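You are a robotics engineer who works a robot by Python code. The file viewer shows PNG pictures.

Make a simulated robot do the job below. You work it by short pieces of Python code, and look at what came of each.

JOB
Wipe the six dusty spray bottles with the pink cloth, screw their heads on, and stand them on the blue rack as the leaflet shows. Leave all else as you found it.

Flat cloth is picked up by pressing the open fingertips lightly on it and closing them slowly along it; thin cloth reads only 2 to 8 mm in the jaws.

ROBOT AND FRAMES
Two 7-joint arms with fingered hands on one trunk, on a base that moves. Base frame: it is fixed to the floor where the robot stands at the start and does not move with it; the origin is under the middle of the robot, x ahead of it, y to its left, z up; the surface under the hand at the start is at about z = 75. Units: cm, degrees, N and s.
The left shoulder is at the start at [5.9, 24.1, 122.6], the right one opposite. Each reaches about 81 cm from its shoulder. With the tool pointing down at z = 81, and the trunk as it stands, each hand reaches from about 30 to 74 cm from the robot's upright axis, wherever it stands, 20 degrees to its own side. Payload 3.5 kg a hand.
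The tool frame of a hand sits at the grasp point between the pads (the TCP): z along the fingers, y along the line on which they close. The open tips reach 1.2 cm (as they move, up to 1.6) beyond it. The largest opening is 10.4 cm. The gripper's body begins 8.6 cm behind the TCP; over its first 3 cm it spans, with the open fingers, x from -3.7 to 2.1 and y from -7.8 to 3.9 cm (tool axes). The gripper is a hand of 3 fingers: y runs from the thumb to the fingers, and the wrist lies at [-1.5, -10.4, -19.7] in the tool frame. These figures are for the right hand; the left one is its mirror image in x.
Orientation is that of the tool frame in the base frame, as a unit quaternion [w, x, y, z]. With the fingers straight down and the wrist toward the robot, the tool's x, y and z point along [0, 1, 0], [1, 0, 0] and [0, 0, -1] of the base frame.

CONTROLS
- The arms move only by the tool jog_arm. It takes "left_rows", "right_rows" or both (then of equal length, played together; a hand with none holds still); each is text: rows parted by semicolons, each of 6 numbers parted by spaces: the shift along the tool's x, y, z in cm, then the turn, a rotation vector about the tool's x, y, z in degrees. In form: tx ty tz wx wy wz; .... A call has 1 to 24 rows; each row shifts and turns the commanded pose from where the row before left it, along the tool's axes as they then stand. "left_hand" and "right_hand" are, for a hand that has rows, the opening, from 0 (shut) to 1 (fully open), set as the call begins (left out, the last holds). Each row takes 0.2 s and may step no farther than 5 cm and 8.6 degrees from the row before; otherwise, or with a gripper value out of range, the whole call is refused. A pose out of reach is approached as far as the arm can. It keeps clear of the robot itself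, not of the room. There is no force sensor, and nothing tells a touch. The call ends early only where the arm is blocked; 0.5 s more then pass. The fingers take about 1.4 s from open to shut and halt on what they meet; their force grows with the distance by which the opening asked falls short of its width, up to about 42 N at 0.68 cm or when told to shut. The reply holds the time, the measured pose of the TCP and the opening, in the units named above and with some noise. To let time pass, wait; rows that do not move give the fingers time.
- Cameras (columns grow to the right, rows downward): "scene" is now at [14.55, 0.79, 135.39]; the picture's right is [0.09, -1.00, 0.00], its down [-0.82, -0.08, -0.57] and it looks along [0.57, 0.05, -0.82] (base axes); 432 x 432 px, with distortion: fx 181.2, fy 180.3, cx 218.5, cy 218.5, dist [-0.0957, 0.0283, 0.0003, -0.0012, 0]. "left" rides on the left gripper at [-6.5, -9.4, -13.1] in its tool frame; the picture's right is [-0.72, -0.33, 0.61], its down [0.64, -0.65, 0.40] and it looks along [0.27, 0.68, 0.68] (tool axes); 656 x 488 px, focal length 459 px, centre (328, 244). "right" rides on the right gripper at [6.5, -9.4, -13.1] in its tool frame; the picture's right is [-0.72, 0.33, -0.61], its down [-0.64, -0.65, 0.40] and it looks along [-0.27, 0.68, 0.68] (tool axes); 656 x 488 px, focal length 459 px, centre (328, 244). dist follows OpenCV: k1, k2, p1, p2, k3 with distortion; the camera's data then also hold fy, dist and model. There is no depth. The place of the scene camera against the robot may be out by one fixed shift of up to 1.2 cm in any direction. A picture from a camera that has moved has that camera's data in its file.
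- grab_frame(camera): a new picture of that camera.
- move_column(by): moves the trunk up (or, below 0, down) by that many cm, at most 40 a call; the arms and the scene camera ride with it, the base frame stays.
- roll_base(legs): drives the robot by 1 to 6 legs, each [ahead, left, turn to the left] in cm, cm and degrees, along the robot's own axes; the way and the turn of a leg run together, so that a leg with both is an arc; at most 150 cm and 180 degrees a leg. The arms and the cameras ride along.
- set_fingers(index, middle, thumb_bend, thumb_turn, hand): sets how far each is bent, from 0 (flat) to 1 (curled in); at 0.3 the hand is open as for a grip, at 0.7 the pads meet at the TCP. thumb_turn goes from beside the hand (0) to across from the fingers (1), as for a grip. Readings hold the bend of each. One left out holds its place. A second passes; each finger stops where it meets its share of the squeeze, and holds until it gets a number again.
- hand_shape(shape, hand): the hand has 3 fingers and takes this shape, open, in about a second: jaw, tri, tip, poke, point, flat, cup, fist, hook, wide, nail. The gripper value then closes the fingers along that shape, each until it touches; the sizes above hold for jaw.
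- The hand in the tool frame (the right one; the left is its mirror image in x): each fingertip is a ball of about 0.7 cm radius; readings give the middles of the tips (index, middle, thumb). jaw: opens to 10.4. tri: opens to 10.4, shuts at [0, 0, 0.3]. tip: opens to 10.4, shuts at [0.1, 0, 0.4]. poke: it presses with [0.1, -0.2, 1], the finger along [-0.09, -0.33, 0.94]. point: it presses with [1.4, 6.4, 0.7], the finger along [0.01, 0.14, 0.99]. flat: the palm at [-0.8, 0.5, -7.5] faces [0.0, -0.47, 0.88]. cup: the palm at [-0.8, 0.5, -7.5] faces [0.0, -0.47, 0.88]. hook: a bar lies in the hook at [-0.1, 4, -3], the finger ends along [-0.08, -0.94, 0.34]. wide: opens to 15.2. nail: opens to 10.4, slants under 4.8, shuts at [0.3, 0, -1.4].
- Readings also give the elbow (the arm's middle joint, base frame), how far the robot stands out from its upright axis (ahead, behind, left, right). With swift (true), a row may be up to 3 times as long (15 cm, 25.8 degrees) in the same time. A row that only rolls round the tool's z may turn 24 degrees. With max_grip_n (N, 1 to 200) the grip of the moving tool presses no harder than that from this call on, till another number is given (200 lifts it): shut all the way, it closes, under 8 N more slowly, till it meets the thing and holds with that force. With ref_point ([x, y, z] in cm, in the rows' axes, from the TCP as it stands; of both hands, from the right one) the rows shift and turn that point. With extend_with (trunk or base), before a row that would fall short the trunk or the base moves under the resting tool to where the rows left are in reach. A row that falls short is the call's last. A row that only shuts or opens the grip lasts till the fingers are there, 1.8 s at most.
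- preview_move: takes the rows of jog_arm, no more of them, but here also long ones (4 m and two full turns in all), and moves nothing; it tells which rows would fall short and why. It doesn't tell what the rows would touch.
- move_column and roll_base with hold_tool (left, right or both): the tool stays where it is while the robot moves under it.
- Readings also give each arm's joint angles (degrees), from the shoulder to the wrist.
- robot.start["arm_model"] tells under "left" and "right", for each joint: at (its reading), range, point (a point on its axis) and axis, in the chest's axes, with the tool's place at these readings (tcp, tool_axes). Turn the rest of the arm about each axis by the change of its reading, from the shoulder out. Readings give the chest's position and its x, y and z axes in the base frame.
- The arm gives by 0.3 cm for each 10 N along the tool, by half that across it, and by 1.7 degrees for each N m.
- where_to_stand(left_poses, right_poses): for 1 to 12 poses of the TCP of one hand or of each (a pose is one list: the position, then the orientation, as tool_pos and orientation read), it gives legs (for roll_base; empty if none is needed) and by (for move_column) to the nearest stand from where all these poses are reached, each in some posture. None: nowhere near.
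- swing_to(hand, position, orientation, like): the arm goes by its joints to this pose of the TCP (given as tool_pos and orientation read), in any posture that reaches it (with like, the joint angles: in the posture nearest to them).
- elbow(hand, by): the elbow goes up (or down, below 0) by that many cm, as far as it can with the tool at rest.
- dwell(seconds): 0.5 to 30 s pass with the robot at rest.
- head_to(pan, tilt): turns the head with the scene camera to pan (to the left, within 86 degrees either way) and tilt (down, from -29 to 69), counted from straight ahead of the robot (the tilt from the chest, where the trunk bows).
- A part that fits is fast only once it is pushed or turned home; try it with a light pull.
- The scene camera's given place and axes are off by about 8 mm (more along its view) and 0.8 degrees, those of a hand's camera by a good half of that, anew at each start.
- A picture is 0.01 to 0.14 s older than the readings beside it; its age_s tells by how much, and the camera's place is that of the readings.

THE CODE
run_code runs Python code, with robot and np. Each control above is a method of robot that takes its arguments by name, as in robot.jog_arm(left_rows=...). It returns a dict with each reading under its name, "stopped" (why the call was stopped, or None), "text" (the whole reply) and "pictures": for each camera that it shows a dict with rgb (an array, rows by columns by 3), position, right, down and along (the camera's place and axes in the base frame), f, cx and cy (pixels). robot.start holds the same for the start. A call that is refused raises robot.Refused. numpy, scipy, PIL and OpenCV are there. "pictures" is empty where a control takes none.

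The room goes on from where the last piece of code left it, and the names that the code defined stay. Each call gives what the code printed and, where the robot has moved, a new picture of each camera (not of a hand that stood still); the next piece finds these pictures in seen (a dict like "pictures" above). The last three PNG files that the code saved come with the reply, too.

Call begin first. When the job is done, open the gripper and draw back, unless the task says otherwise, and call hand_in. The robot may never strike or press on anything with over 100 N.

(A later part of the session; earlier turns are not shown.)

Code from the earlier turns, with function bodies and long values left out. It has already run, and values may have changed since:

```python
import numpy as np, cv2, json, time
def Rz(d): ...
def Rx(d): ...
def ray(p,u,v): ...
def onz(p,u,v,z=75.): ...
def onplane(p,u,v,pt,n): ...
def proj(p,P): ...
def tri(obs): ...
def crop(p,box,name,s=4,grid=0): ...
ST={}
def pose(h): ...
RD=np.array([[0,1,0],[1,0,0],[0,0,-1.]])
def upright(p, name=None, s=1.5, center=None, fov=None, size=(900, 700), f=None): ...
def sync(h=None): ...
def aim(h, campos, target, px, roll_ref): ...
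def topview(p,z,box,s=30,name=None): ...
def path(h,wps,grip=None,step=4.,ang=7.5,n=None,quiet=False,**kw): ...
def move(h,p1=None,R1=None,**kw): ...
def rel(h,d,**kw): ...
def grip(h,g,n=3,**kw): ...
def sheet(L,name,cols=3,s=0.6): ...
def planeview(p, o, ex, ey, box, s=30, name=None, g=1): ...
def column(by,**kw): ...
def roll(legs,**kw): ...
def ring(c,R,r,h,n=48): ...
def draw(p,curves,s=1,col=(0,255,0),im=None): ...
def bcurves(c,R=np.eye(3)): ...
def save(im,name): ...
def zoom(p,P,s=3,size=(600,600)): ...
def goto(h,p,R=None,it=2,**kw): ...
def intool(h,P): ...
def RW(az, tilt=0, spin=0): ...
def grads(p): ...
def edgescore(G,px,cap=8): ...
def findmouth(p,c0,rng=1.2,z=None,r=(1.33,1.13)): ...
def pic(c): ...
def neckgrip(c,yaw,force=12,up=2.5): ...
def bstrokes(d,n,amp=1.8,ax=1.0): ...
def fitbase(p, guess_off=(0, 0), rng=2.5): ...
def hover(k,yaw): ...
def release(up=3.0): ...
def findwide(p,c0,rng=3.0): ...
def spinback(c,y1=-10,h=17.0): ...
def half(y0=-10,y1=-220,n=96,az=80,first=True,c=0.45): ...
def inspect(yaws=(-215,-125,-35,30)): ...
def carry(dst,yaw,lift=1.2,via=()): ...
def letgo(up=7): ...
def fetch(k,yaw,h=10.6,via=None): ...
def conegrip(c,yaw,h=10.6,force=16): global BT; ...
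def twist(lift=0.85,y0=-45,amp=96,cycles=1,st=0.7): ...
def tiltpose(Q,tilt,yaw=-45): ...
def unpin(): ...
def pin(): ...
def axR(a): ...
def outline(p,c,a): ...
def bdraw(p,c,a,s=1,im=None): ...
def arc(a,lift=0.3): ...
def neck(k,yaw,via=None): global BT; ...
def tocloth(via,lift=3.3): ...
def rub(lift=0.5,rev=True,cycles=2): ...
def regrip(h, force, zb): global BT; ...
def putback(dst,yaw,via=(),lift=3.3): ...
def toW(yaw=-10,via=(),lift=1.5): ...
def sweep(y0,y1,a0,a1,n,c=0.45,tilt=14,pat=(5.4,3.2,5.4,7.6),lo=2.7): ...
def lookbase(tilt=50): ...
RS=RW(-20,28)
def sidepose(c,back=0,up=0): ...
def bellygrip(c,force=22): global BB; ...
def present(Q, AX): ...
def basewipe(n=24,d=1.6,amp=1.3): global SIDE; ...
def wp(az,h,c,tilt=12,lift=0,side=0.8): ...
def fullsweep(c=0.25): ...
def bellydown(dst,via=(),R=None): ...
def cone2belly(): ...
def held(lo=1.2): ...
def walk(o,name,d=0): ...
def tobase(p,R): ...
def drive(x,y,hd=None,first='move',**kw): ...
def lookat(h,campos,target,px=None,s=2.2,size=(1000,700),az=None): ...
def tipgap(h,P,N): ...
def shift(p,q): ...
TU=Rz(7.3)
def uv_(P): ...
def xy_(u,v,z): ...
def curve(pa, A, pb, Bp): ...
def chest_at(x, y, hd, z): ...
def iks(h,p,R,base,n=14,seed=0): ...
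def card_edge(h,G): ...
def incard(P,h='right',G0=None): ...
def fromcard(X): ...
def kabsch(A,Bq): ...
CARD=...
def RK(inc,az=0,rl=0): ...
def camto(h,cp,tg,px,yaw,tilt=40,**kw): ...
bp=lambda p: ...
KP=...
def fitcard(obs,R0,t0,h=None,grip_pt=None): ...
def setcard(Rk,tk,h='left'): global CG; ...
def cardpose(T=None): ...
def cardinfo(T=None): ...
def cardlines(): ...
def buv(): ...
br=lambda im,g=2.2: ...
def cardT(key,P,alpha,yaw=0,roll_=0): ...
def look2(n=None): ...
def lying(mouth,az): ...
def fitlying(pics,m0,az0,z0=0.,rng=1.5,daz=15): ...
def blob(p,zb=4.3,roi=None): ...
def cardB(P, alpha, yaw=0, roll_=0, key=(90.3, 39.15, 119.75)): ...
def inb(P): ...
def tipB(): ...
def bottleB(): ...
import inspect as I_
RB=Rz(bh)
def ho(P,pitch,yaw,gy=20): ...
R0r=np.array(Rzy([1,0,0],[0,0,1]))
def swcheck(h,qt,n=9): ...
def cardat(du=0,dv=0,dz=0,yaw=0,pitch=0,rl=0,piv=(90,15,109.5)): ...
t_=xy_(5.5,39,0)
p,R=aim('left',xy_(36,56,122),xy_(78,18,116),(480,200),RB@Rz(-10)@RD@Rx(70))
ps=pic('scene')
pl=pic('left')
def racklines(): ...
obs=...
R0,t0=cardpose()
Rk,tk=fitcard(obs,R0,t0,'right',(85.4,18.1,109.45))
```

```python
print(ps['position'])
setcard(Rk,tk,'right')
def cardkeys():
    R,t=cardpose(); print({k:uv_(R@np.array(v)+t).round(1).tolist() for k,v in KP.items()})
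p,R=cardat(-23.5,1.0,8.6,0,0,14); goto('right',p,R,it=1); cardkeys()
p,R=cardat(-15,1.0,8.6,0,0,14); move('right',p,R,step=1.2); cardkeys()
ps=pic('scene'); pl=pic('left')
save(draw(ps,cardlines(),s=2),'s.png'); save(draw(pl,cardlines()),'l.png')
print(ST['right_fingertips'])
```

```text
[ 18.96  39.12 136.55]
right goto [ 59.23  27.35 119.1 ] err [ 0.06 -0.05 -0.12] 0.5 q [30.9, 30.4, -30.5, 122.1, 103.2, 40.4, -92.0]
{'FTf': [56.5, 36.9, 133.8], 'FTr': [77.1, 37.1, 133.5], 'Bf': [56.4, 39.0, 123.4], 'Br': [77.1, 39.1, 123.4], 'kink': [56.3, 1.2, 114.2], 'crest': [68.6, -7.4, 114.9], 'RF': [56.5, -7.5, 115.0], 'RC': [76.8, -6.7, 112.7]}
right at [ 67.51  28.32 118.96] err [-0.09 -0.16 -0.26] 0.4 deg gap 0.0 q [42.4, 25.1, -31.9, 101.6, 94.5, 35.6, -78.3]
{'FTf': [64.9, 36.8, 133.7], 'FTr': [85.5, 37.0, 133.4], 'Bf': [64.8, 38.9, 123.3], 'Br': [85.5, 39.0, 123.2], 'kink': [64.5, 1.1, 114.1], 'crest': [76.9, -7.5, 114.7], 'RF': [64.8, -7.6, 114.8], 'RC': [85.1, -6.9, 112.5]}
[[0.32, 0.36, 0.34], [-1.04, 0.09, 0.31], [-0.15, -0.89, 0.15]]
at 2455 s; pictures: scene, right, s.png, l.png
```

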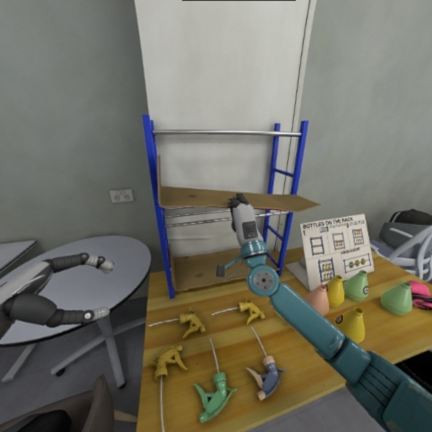

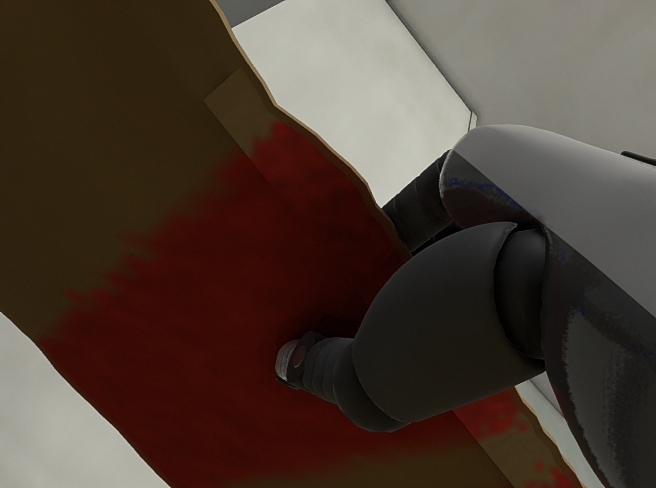

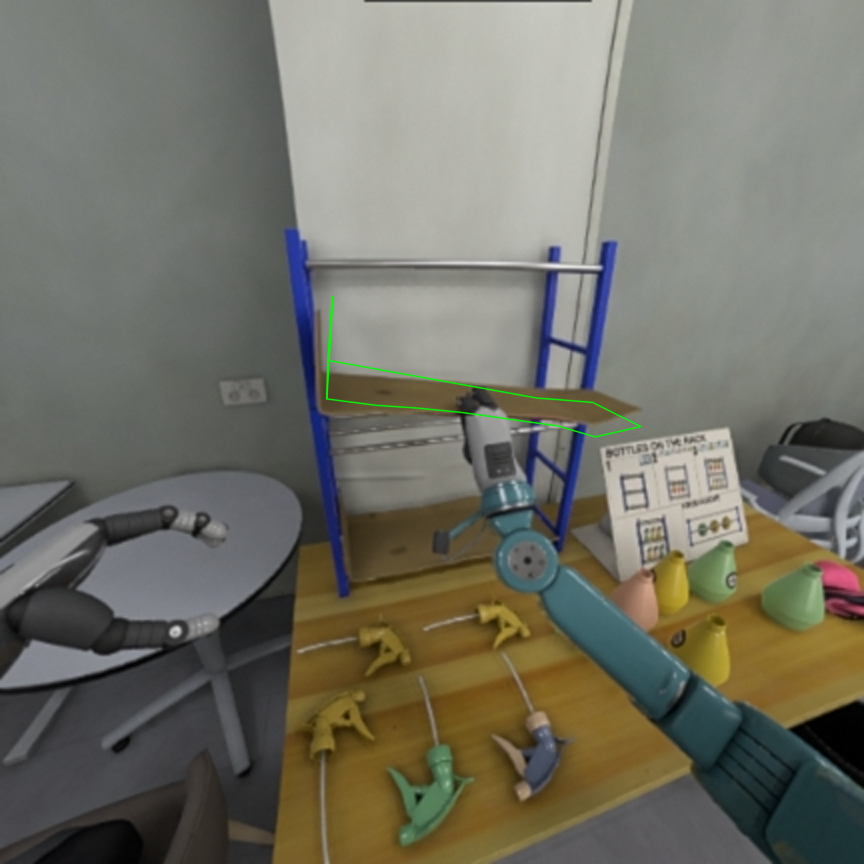

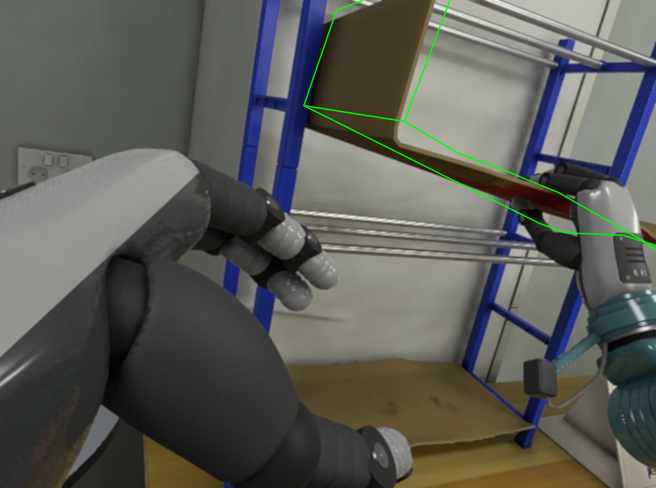

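```python
obs=[(pl,'Bf',(398,146)),(ps,'Bf',(161,206.5)),(ps,'Br',(163,187)),(ps,'RF',(320,204)),(ps,'kink',(299,211))]
R0,t0=cardpose()
Rk,tk=fitcard(obs,R0,t0,'right',(85.4,18.1,109.45))
setcard(Rk,tk,'right'); cardkeys(); print((TU.T@Rk).round(2))
p,R=cardat(-14,0.4,7,0,0,7); print(uv_(p)-uv_(pose('right')[0]))
p2,R2=cardat(-6,0.3,5,0,0,6)
path('right',[(p,R),(p2,R2)],step=1.0); cardkeys()
ps=pic('scene'); pl=pic('left')
save(draw(ps,cardlines(),s=2),'s.png'); save(draw(pl,cardlines()),'l.png')
print(ST['right_fingertips'])
```

```text
res [-0.2 -0.2  1.5  0.2 -1.5  0.   0.9 -0.3 -0.4  0.5 -0.  -0.8 -0.4]
{'FTf': [64.8, 37.8, 132.1], 'FTr': [85.3, 38.6, 131.2], 'Bf': [64.4, 38.9, 121.6], 'Br': [85.1, 39.6, 121.0], 'kink': [65.2, 0.4, 116.0], 'crest': [77.9, -7.7, 117.1], 'RF': [65.8, -8.2, 117.5], 'RC': [86.0, -7.0, 114.6]}
[[ 1.   -0.03  0.03]
 [ 0.04  0.99 -0.14]
 [-0.03  0.15  0.99]]
[ 0.97 -0.2  -1.78]
right at [ 76.43  29.29 114.92] err [-0.01  0.12 -0.2 ] 0.6 deg gap 0.0 q [56.1, 19.8, -41.9, 68.4, 72.0, 42.9, -49.1]
{'FTf': [74.0, 38.4, 127.1], 'FTr': [94.6, 38.5, 126.7], 'Bf': [73.9, 39.0, 116.5], 'Br': [94.6, 39.1, 116.4], 'kink': [73.7, 0.3, 112.7], 'crest': [86.1, -8.1, 114.5], 'RF': [74.0, -8.3, 114.6], 'RC': [94.2, -7.8, 112.2]}
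[[0.32, 0.36, 0.34], [-1.04, 0.09, 0.31], [-0.15, -0.89, 0.15]]
at 2458 s; pictures: scene, right, s.png, l.png
```

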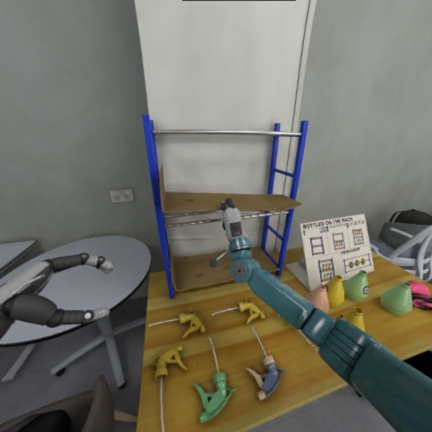

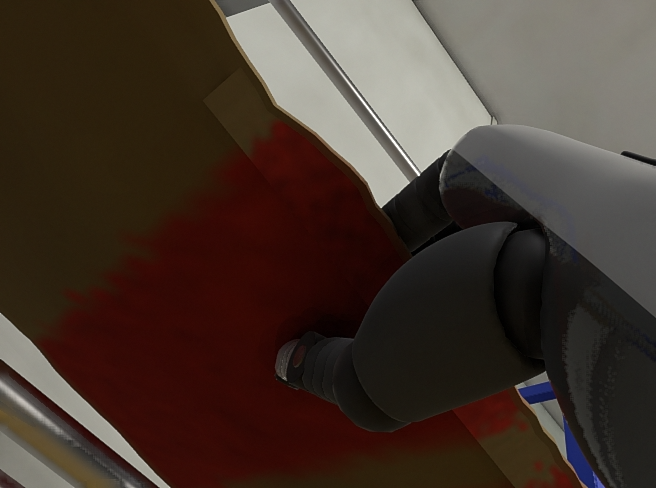

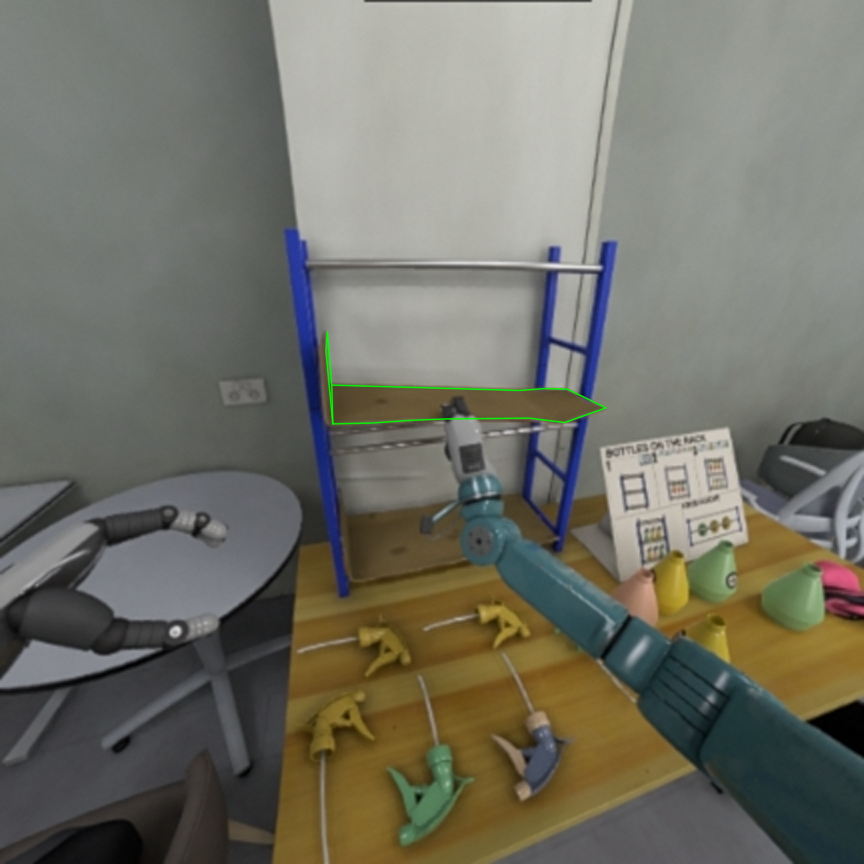

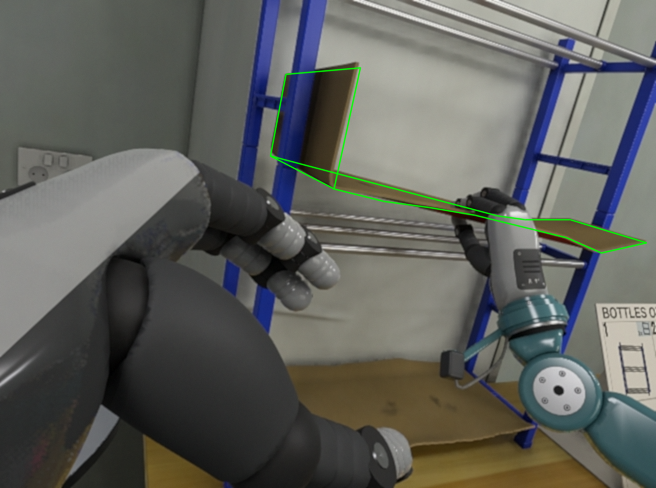

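```python
p,R=cardat(-5.9,0.1,2,0,0,0); p2,R2=cardat(-5.9,0.1,0.15,0,0,0)
path('right',[(p,R),(p2,R2)],step=0.7,ang=1.5); cardkeys()
Rk,tk=cardpose()
grip('right',0.12,n=3); grip('right',0.35,n=4)
rel('right',TU@np.array([-9,0,0]),step=1.5)
ps=pic('scene'); pl=pic('left')
save(draw(ps,[CARD@Rk.T+tk],s=2),'s.png'); save(draw(pl,[CARD@Rk.T+tk]),'l.png')
print(uv_(pose('right')[0]),(TU.T@pose('right')[1]).round(2))
```

```text
right at [ 76.42  28.94 109.73] err [-0.14 -0.09 -0.12] 0.5 deg gap 0.0 q [56.2, 21.4, -49.3, 60.7, 66.1, 49.5, -42.2]
{'FTf': [73.9, 39.3, 119.8], 'FTr': [94.5, 39.3, 119.5], 'Bf': [73.9, 38.7, 109.2], 'Br': [94.6, 38.7, 109.2], 'kink': [73.6, -0.2, 109.5], 'crest': [85.9, -8.4, 112.2], 'RF': [73.8, -8.5, 112.3], 'RC': [94.1, -8.3, 109.9]}
right gap 1.08 tips [[0.59, 1.32, 0.43], [-1.04, 1.26, 0.44], [0.08, -1.48, 0.28]] bend [0.65, 0.65, 0.66, 1.0]
right gap 3.33 tips [[0.66, 2.53, 0.41], [-1.03, 2.49, 0.41], [-0.04, -2.63, 0.38]] bend [0.56, 0.56, 0.57, 1.0]
right at [ 67.57  27.9  109.66] err [-0.06  0.01 -0.19] 0.4 deg gap 3.33 q [39.7, 30.4, -42.3, 91.0, 73.8, 46.1, -59.9]
[ 70.57  19.09 109.66] [[ 0.08 -0.11  0.99]
 [ 0.98  0.19 -0.06]
 [-0.18  0.98  0.12]]
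at 2465 s; pictures: scene, right, s.png, l.png
```

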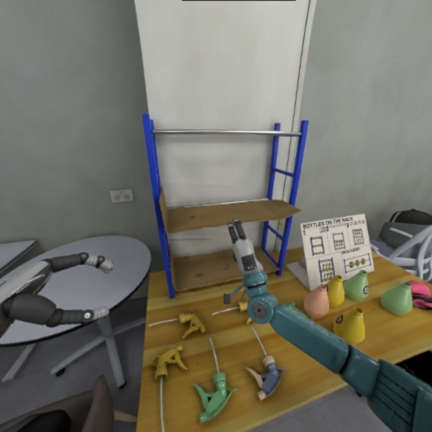

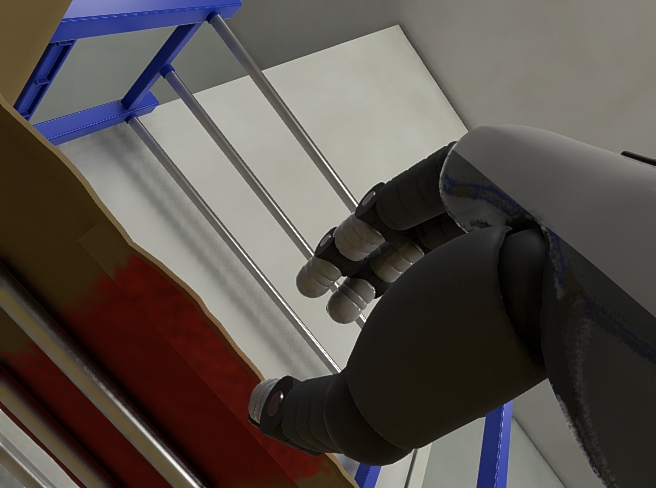

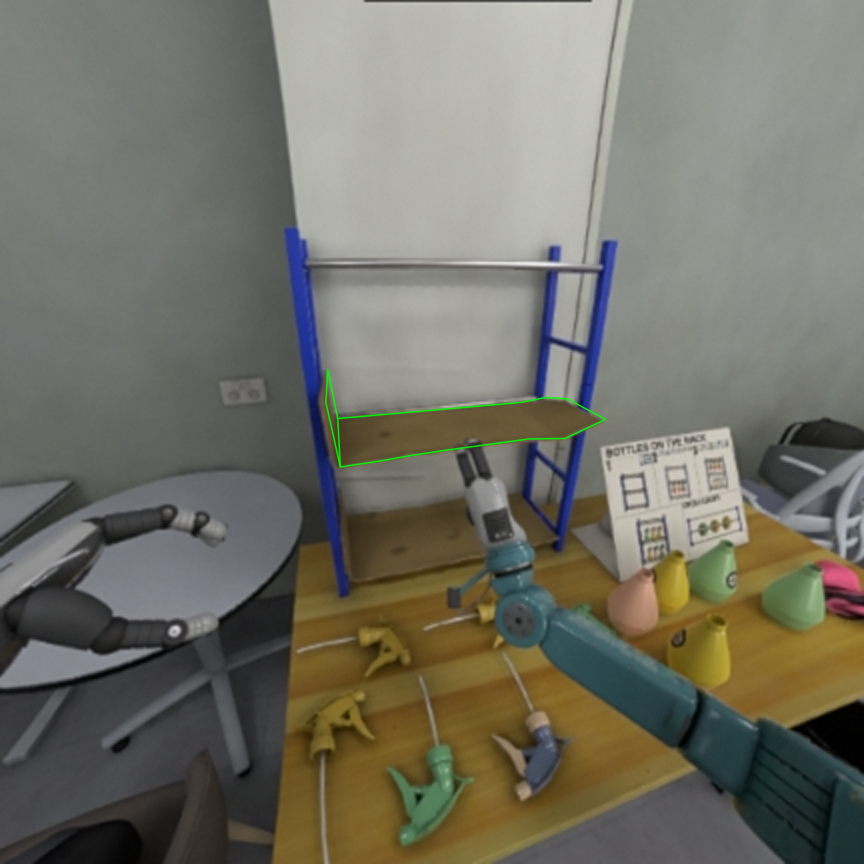

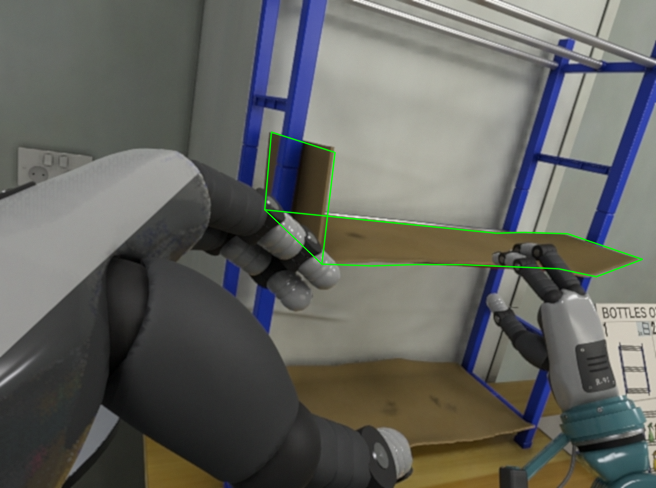

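```python
RCG=TU@R0r
goto('right',xy_(70,18,110.1),RCG,it=1)
goto('right',xy_(74.7,18,110.1),RCG,it=1)
grip('right',0.0,n=7,max_grip_n=12)
print(ST['right_fingertips'])
move('right',xy_(78.0,18,110.3),RCG,step=0.7)
ps=pic('scene'); pl=pic('left')
def cardrest(du=0): return [np.array([xy_(c[0]+du,c[1],c[2]) for c in CARD])]
save(draw(ps,cardrest(-2.7),s=2),'s.png'); save(draw(pl,cardrest(-2.7)),'l.png')
```

```text
right goto [ 67.1   26.52 110.01] err [-0.05 -0.23 -0.09] 0.5 q [35.4, 30.3, -35.8, 98.8, 88.0, 40.3, -63.9]
right goto [ 71.98  27.47 110.07] err [ 0.17  0.12 -0.03] 0.4 q [43.9, 26.5, -38.5, 84.9, 81.7, 39.7, -53.6]
right gap 0.0 tips [[0.71, 0.63, 0.53], [-1.17, 0.69, 0.38], [0.02, -0.8, 0.26]] bend [0.68, 0.7, 0.7, 1.0]
[[0.71, 0.63, 0.53], [-1.17, 0.69, 0.38], [0.02, -0.8, 0.26]]
right at [ 75.34  27.6  110.25] err [ 0.26 -0.17 -0.05] 0.5 deg gap 0.0 q [50.0, 23.7, -40.7, 74.5, 77.8, 39.7, -46.7]
at 2474 s; pictures: scene, right, s.png, l.png
```

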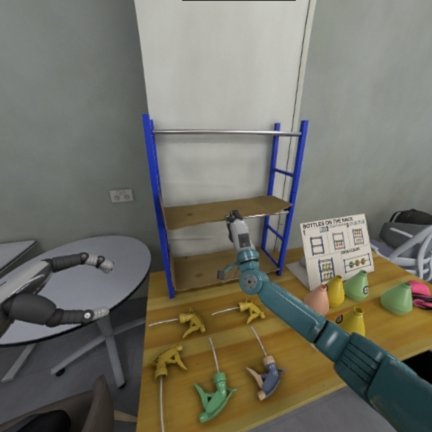

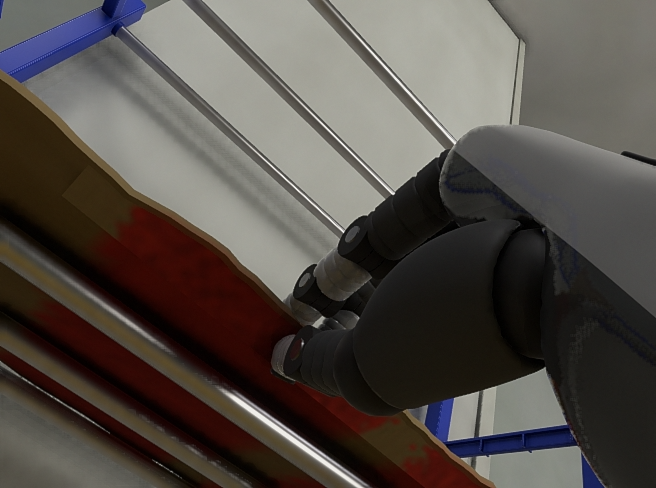

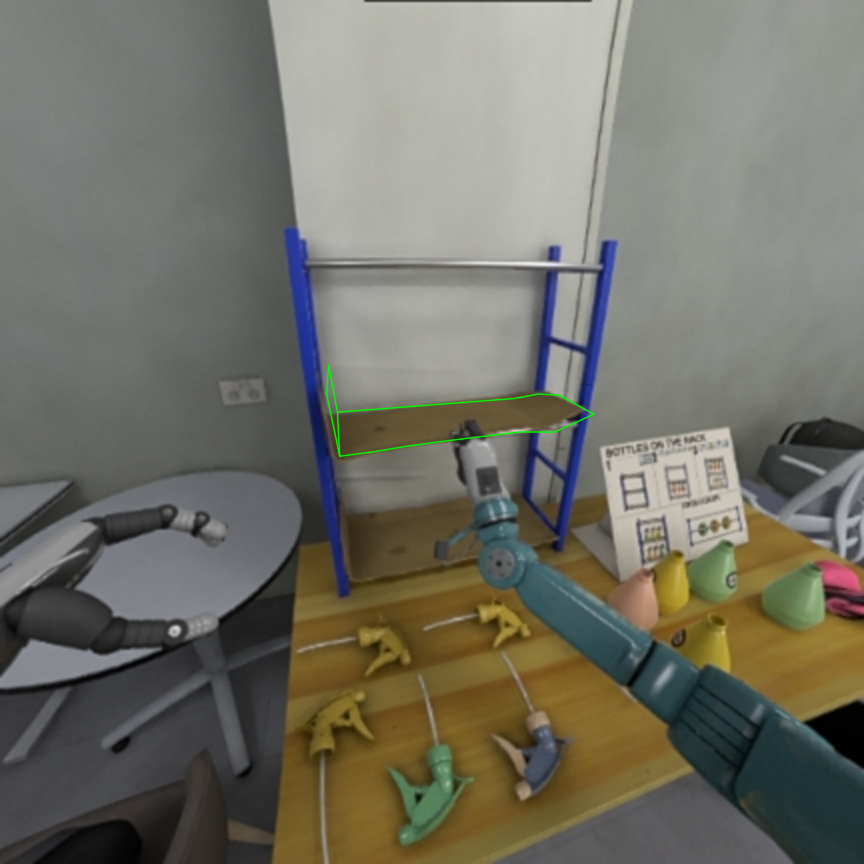

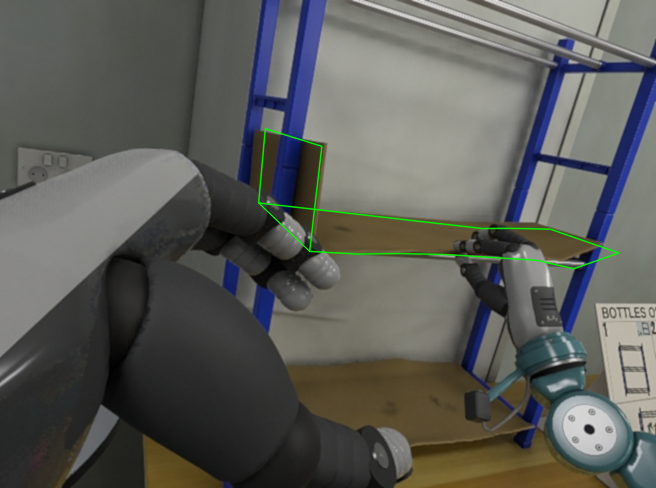

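```python
crop(pl,(220,80,380,290),'a.png',4,20); crop(ps,(150,175,310,240),'b.png',6,10); crop(pl,(480,190,656,300),'c.png',5,20)
```

```text
at 2474 s; pictures: a.png, b.png, c.png
```

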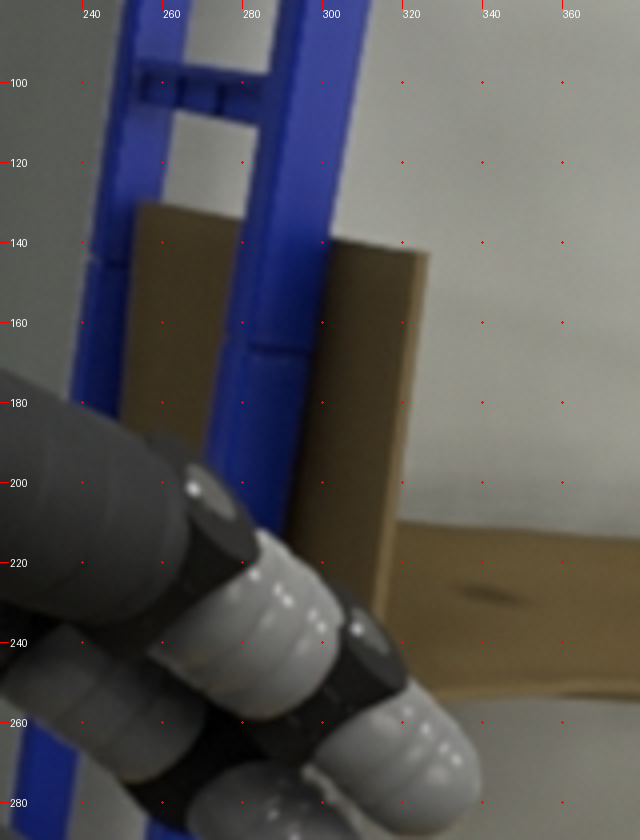

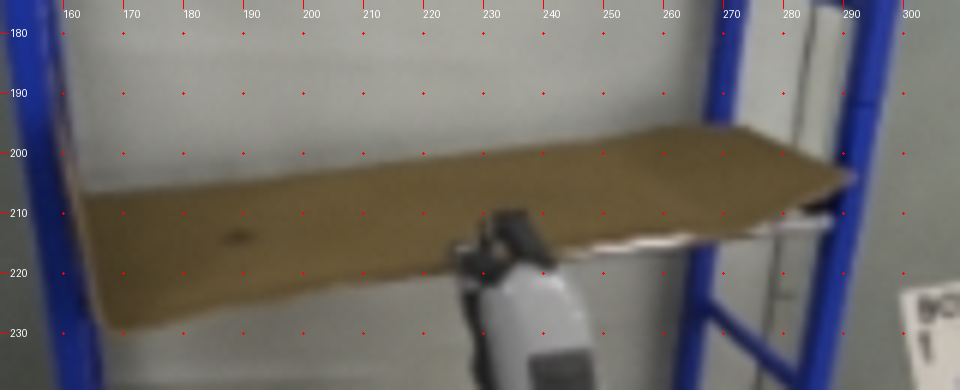

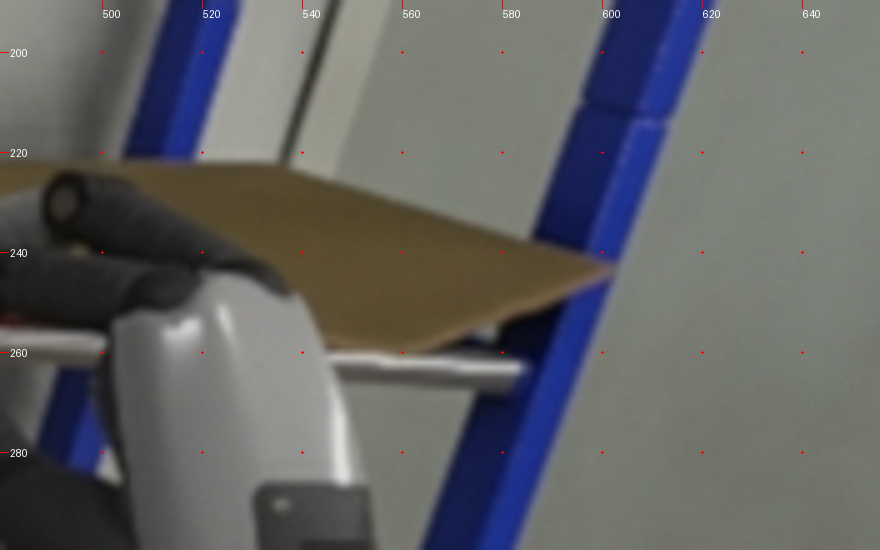

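```python
obs=[(pl,'FTr',(254,129.5)),(pl,'FTf',(325,142.5)),(pl,'RF',(603,243.5)),(pl,'kink',(562,260)),(pl,'crest',(536,222.5)),(ps,'Bf',(167,229.5)),(ps,'RF',(292,204)),(ps,'kink',(274,213.5)),(ps,'crest',(273,195.5))]
R0=TU.copy(); t0=xy_(-2.7,0,0)
Rk,tk=fitcard(obs,R0,t0)
print({k:uv_(Rk@np.array(v)+tk).round(1).tolist() for k,v in KP.items()})
print((TU.T@Rk).round(3)); print(Rk.T@(pose('right')[0]-tk))
```

```text
res [-0.3 -0.6 -0.3  0.3  0.1 -0.3  1.   0.8 -2.2  0.6  1.1 -0.6  0.3 -0.9  0.2 -0.7  0.8 -0.1]
{'FTf': [76.3, 39.3, 120.3], 'FTr': [96.8, 40.9, 119.3], 'Bf': [76.0, 38.8, 109.7], 'Br': [96.6, 40.4, 109.0], 'kink': [78.6, -0.0, 109.8], 'crest': [91.6, -7.3, 112.2], 'RF': [79.5, -8.3, 112.7], 'RC': [99.7, -6.6, 109.6]}
[[ 1.   -0.08  0.03]
 [ 0.08  1.    0.01]
 [-0.03 -0.    1.  ]]
[ 80.61  17.59 109.8 ]
at 2474 s; pictures: none, as the robot has not moved
```

```python
sync('right')
move('right',xy_(76.6,17.7,110.3),Rz(-5)@RCG,step=0.5,ang=1.0)
ps=pic('scene'); pl=pic('left')
save(draw(ps,cardrest(-4.0),s=2),'s.png'); save(draw(pl,cardrest(-4.0)),'l.png'); print(ST['right_fingertips'])
```

```text
right at [ 73.7  27.4 110.5] err [-0.03  0.11  0.2 ] 0.2 deg gap 0.0 q [46.6, 22.4, -38.3, 80.3, 83.0, 41.9, -59.1]
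[[0.7, 0.44, 0.51], [-1.08, 0.75, 0.28], [0.02, -0.8, 0.26]]
at 2476 s; pictures: scene, right, s.png, l.png
```

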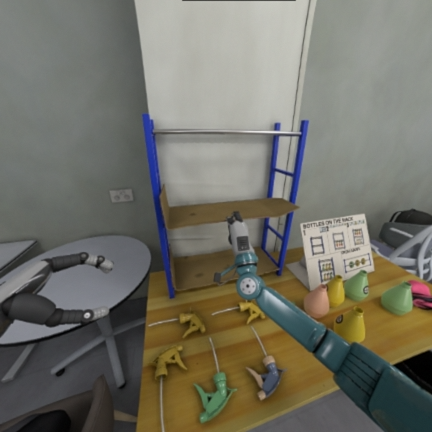

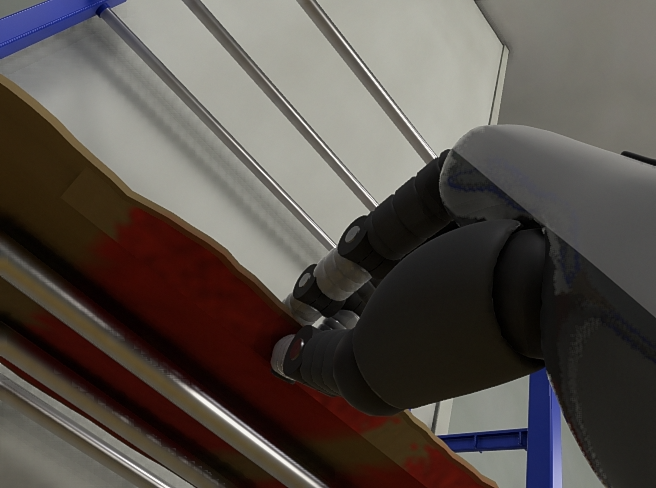

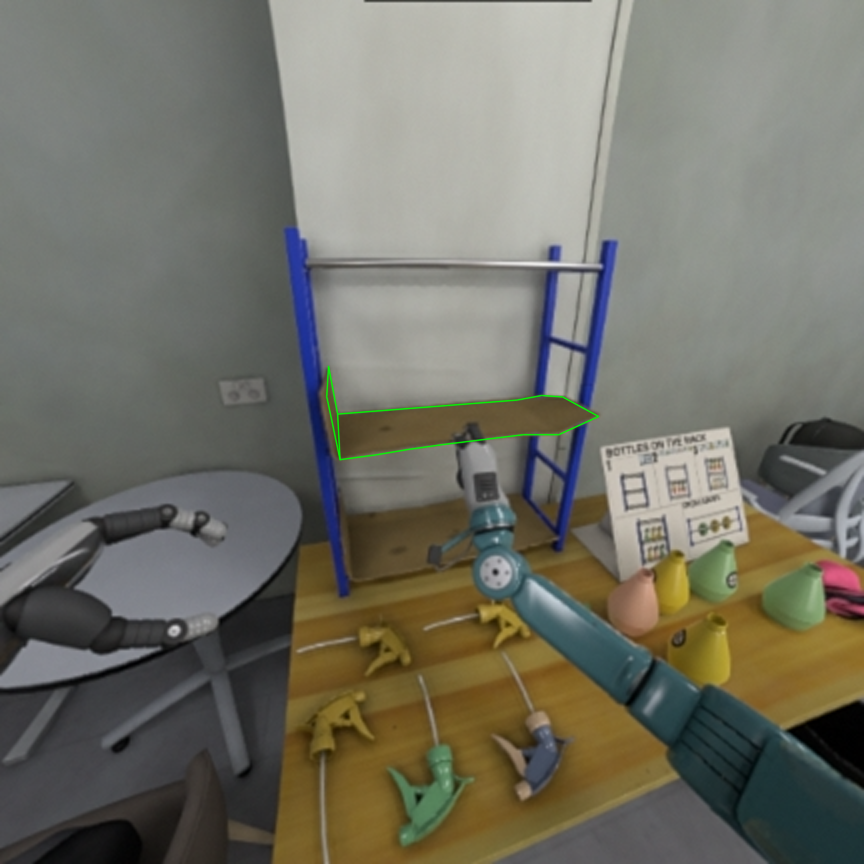

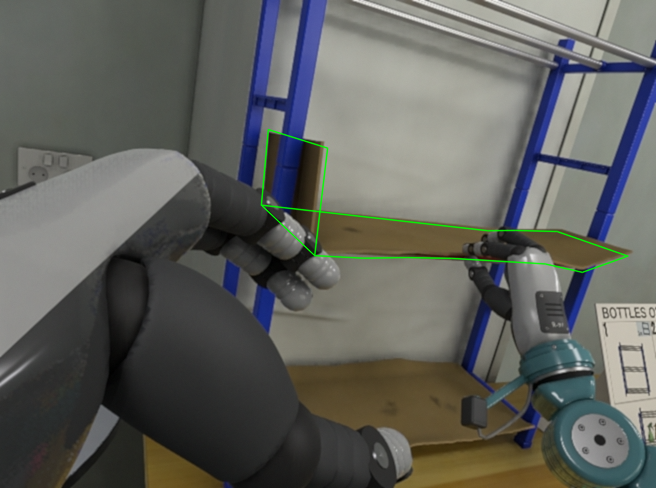

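```python
move('right',xy_(80.35,17.65,110.15),Rz(-5)@RCG,step=0.5)
grip('right',0.1,n=3); grip('right',0.3,n=3)
rel('right',TU@np.array([-10,0,0]),step=2)
ps=pic('scene'); pl=pic('left')
save(draw(ps,cardrest(0),s=2),'s.png'); save(draw(pl,cardrest(0)),'l.png')
```

```text
right at [ 76.75  27.81 110.38] err [-0.71  0.09  0.23] 0.4 deg gap 0.0 q [52.9, 19.5, -40.9, 68.1, 78.1, 42.9, -50.4]
right gap 1.08 tips [[0.75, 1.22, 0.38], [-1.12, 1.29, 0.41], [-0.09, -1.38, 0.31]] bend [0.66, 0.66, 0.66, 1.0]
right gap 2.97 tips [[0.68, 2.26, 0.36], [-1.05, 2.21, 0.44], [0.07, -2.46, 0.3]] bend [0.58, 0.58, 0.59, 1.0]
right at [ 67.56  26.63 110.23] err [0.02 0.18 0.08] 0.2 deg gap 2.97 q [35.3, 26.3, -34.3, 97.9, 87.9, 42.1, -69.7]
at 2483 s; pictures: scene, right, s.png, l.png
```

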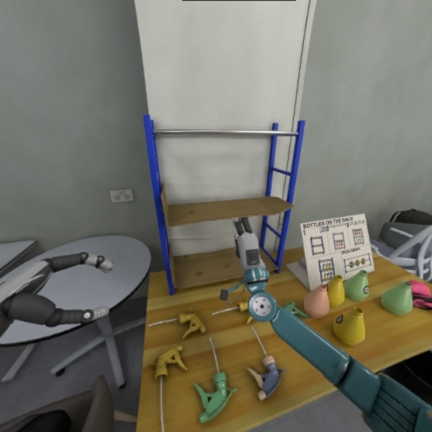

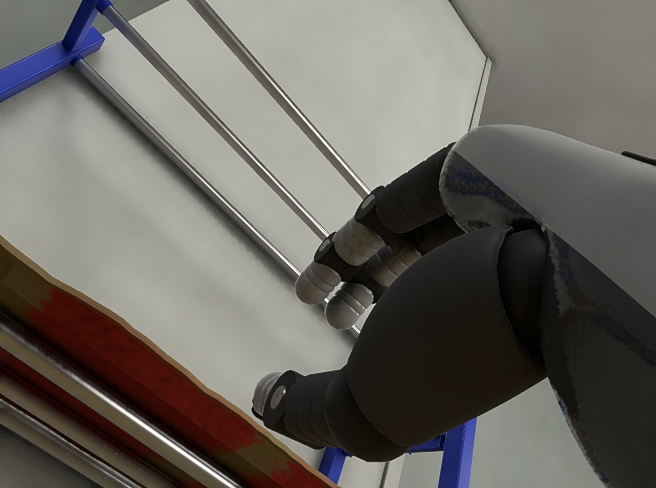

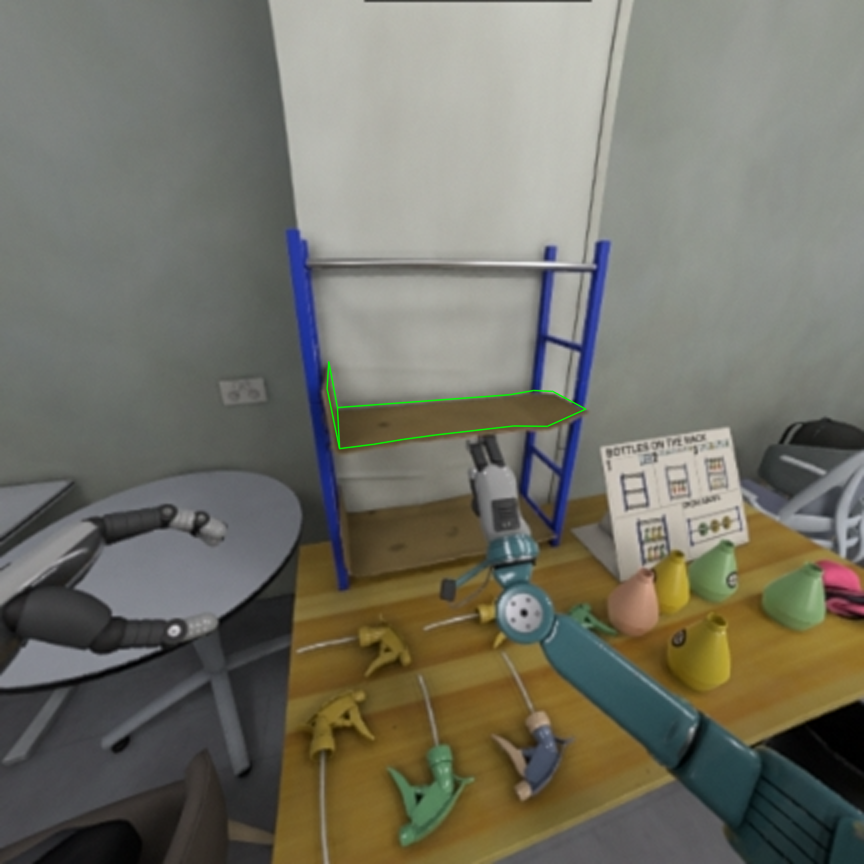

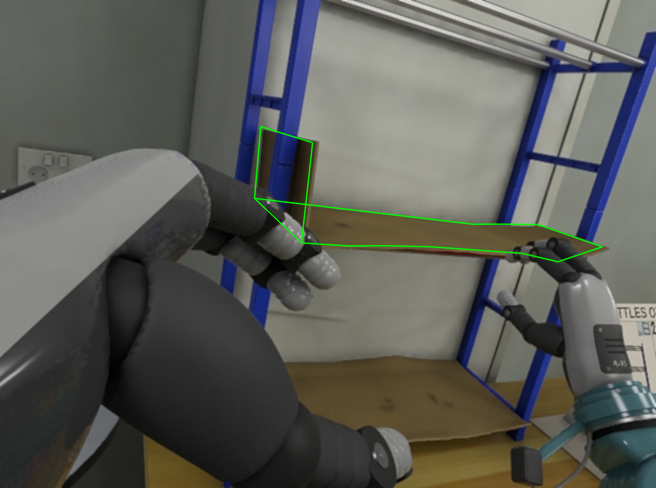

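```python
crop(pl,(220,80,380,290),'a.png',4,20); crop(ps,(140,110,315,305),'b.png',5,10); crop(pl,(440,190,656,460),'c.png',4,20)
```

```text
at 2483 s; pictures: a.png, b.png, c.png
```

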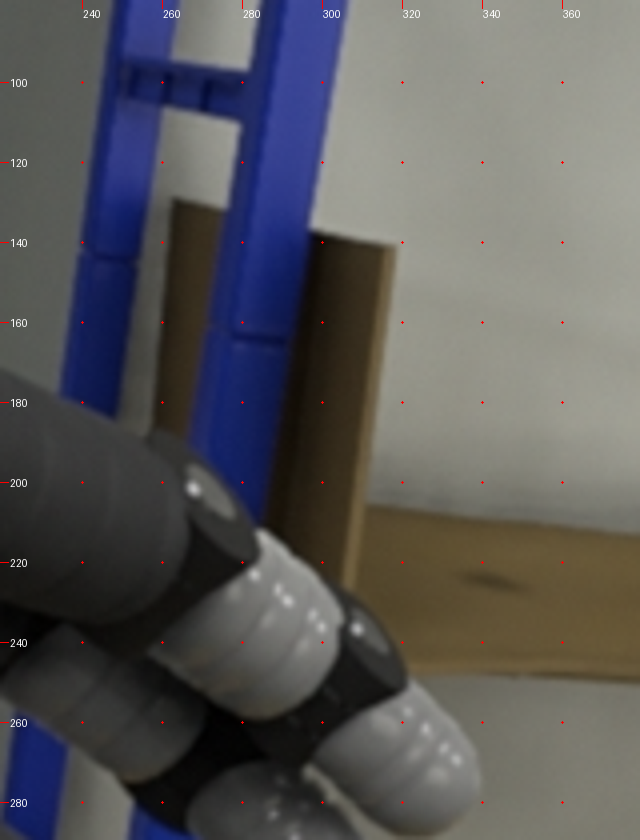

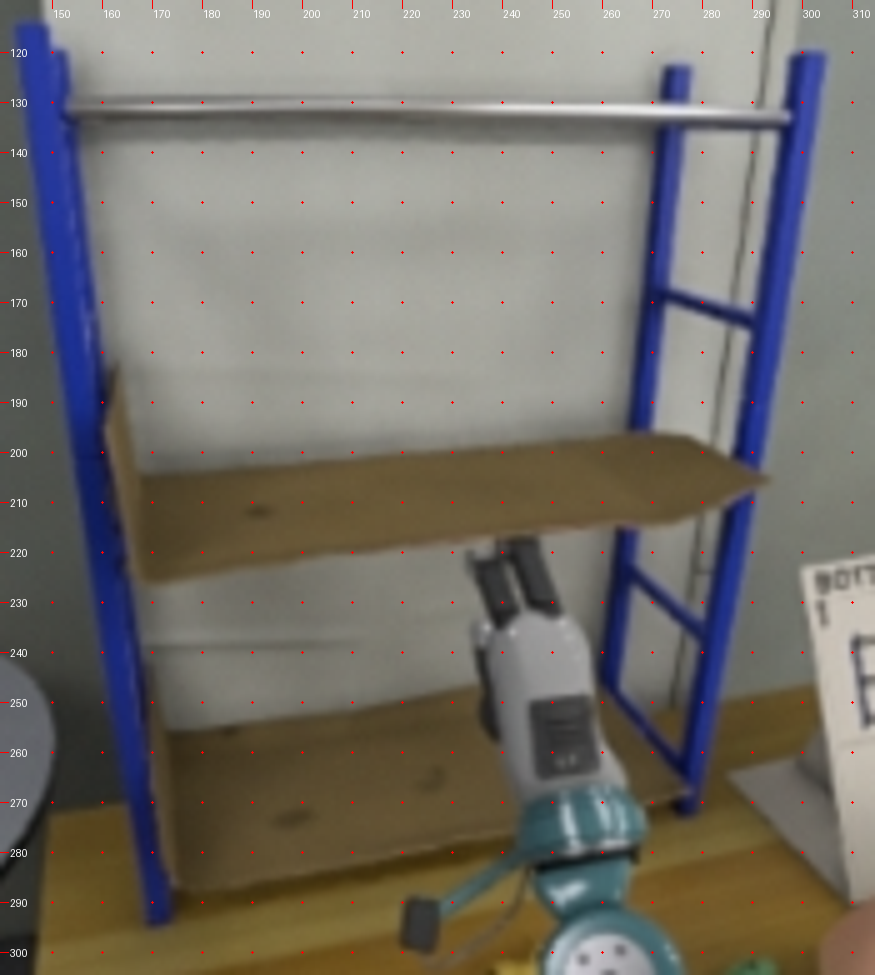

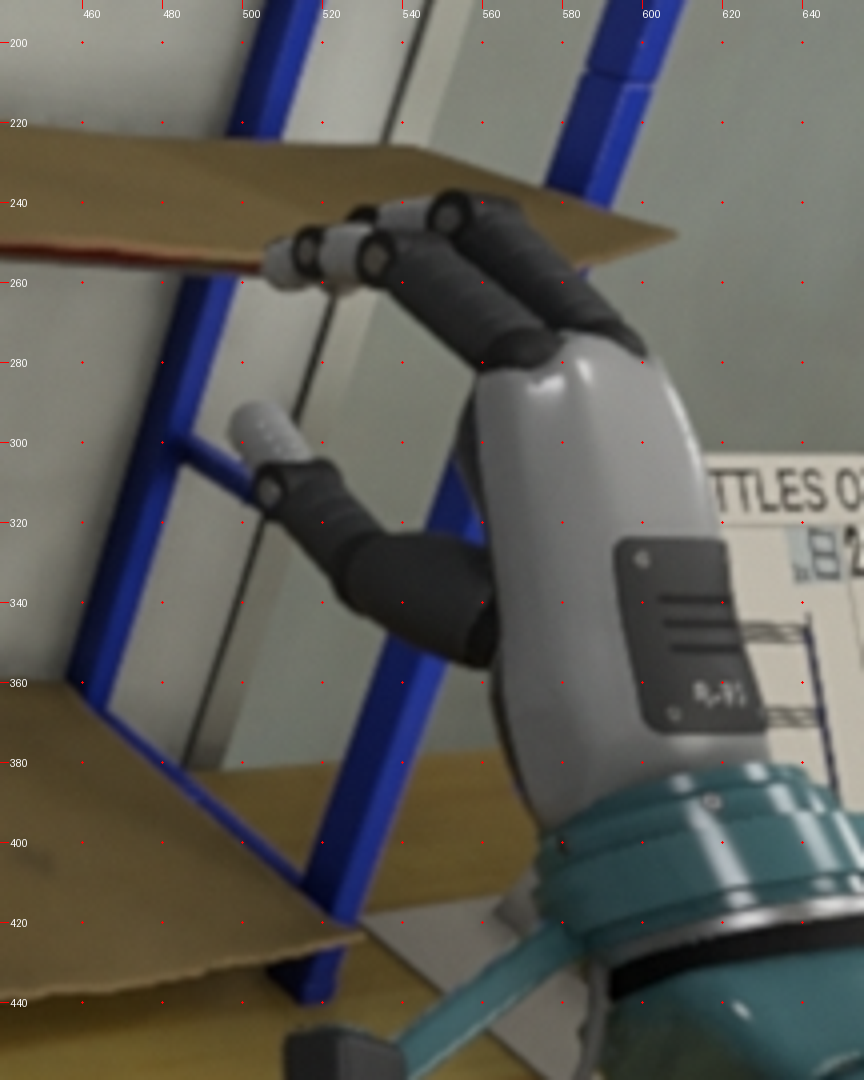

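```python
print('FL foot',uv_(onz(ps,(171.5,298),75.1)).round(1),uv_(onz(ps,(171,294.3),75.1)).round(1))
print('FR foot (scene)',uv_(onz(ps,(280,275.5),75.1)).round(1),uv_(onz(ps,(277,272.6),75.1)).round(1))
print('FR foot (left)',uv_(onz(pl,(526,447),75.1)).round(1),uv_(onz(pl,(519,440.5),75.1)).round(1))
obs=[(pl,'FTr',(263,129)),(pl,'FTf',(317,141)),(pl,'RF',(609,248)),(pl,'crest',(542,225.5)),(ps,'Bf',(168,225.5)),(ps,'RF',(294,205.5)),(ps,'kink',(274,214)),(ps,'crest',(277,196.5))]
Rk,tk=fitcard(obs,TU.copy(),xy_(0,0,0))
print({k:uv_(Rk@np.array(v)+tk).round(1).tolist() for k,v in KP.items()})
print((TU.T@Rk).round(3))
```

```text
Traceback (most recent call last):
  File "code244", line 1, in <module>
    print('FL foot',uv_(onz(ps,(171.5,298),75.1)).round(1),uv_(onz(ps,(171,294.3),75.1)).round(1))
                        ~~~^^^^^^^^^^^^^^^^^^^^^
ValueError: setting an array element with a sequence. The requested array has an inhomogeneous shape after 3 dimensions. The detected shape was (1, 1, 2) + inhomogeneous part.
at 2483 s; pictures: none, as the robot has not moved
```

```python
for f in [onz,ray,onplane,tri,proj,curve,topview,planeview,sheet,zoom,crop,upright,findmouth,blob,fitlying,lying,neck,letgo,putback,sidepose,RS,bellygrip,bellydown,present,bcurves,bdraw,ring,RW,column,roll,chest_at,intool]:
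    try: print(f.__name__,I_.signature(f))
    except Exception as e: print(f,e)
print('FL foot',uv_(onz(ps,171.5,298,75.1)).round(1),uv_(onz(ps,171,294.3,75.1)).round(1))
print('FR foot (scene)',uv_(onz(ps,280,275.5,75.1)).round(1),uv_(onz(ps,277,272.6,75.1)).round(1))
print('FR foot (left)',uv_(onz(pl,526,447,75.1)).round(1),uv_(onz(pl,519,440.5,75.1)).round(1))
obs=[(pl,'FTr',(263,129)),(pl,'FTf',(317,141)),(pl,'RF',(609,248)),(pl,'crest',(542,225.5)),(ps,'Bf',(168,225.5)),(ps,'RF',(294,205.5)),(ps,'kink',(274,214)),(ps,'crest',(277,196.5))]
Rk,tk=fitcard(obs,TU.copy(),xy_(0,0,0))
print({k:uv_(Rk@np.array(v)+tk).round(1).tolist() for k,v in KP.items()})
print((TU.T@Rk).round(3))
```

```text
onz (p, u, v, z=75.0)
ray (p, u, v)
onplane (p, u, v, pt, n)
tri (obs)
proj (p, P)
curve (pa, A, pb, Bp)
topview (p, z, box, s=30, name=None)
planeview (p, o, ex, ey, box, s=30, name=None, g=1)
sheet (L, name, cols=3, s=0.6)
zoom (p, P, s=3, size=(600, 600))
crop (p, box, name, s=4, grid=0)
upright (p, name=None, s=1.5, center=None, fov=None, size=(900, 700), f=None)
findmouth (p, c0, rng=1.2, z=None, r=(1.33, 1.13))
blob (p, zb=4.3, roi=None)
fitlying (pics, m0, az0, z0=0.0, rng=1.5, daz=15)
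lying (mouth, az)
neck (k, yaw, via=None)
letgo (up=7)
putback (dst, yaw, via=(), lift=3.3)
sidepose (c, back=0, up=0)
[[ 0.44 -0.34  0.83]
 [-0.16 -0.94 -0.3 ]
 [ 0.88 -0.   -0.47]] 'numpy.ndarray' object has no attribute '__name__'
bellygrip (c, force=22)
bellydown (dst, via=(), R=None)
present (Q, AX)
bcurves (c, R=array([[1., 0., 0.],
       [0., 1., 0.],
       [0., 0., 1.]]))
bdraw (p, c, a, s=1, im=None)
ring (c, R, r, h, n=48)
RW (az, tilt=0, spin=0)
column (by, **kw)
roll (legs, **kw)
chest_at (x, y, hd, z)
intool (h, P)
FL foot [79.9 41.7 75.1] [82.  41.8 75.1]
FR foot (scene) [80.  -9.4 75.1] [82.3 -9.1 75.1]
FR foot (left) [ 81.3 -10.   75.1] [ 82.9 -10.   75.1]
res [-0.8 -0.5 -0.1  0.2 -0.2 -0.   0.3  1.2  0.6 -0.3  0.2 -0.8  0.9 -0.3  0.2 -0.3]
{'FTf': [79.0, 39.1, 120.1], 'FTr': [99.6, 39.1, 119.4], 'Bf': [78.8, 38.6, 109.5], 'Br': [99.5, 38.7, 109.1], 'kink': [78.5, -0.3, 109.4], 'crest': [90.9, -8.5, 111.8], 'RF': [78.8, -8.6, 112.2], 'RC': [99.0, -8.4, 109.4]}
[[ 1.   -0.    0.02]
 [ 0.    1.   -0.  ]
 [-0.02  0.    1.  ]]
at 2483 s; pictures: none, as the robot has not moved
```

```python
RU=2.0
def racklines():
    L=[]
    for v in (-9.2,40.1):
        L.append(np.array([xy_(81.3+RU,v,z) for z in np.linspace(80,140,8)]))
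    for u in (82.25,90.7,99): L.append(np.array([xy_(u+RU,v,108.35) for v in np.linspace(-9.2,40.1,8)]))
    return L
sync('right')
p,R=aim('right',xy_(62,14,98),xy_(96,20,108),(200,200),RCG)
print(uv_(p),(TU.T@R).round(2))
# fingertips must stay clear of the card's front edge (u 78.7)
for t in ST['right_fingertips']: print(uv_(p+R@np.array(t)).round(1))
```

```text
[ 78.49  10.35 102.11] [[-0.16  0.37  0.92]
 [ 0.98  0.13  0.11]
 [-0.08  0.92 -0.39]]
[ 79.6  11.4 104. ]
[ 79.9   9.7 104.1]
[77.8 10.1 99.7]
at 2483 s; pictures: scene, right
```

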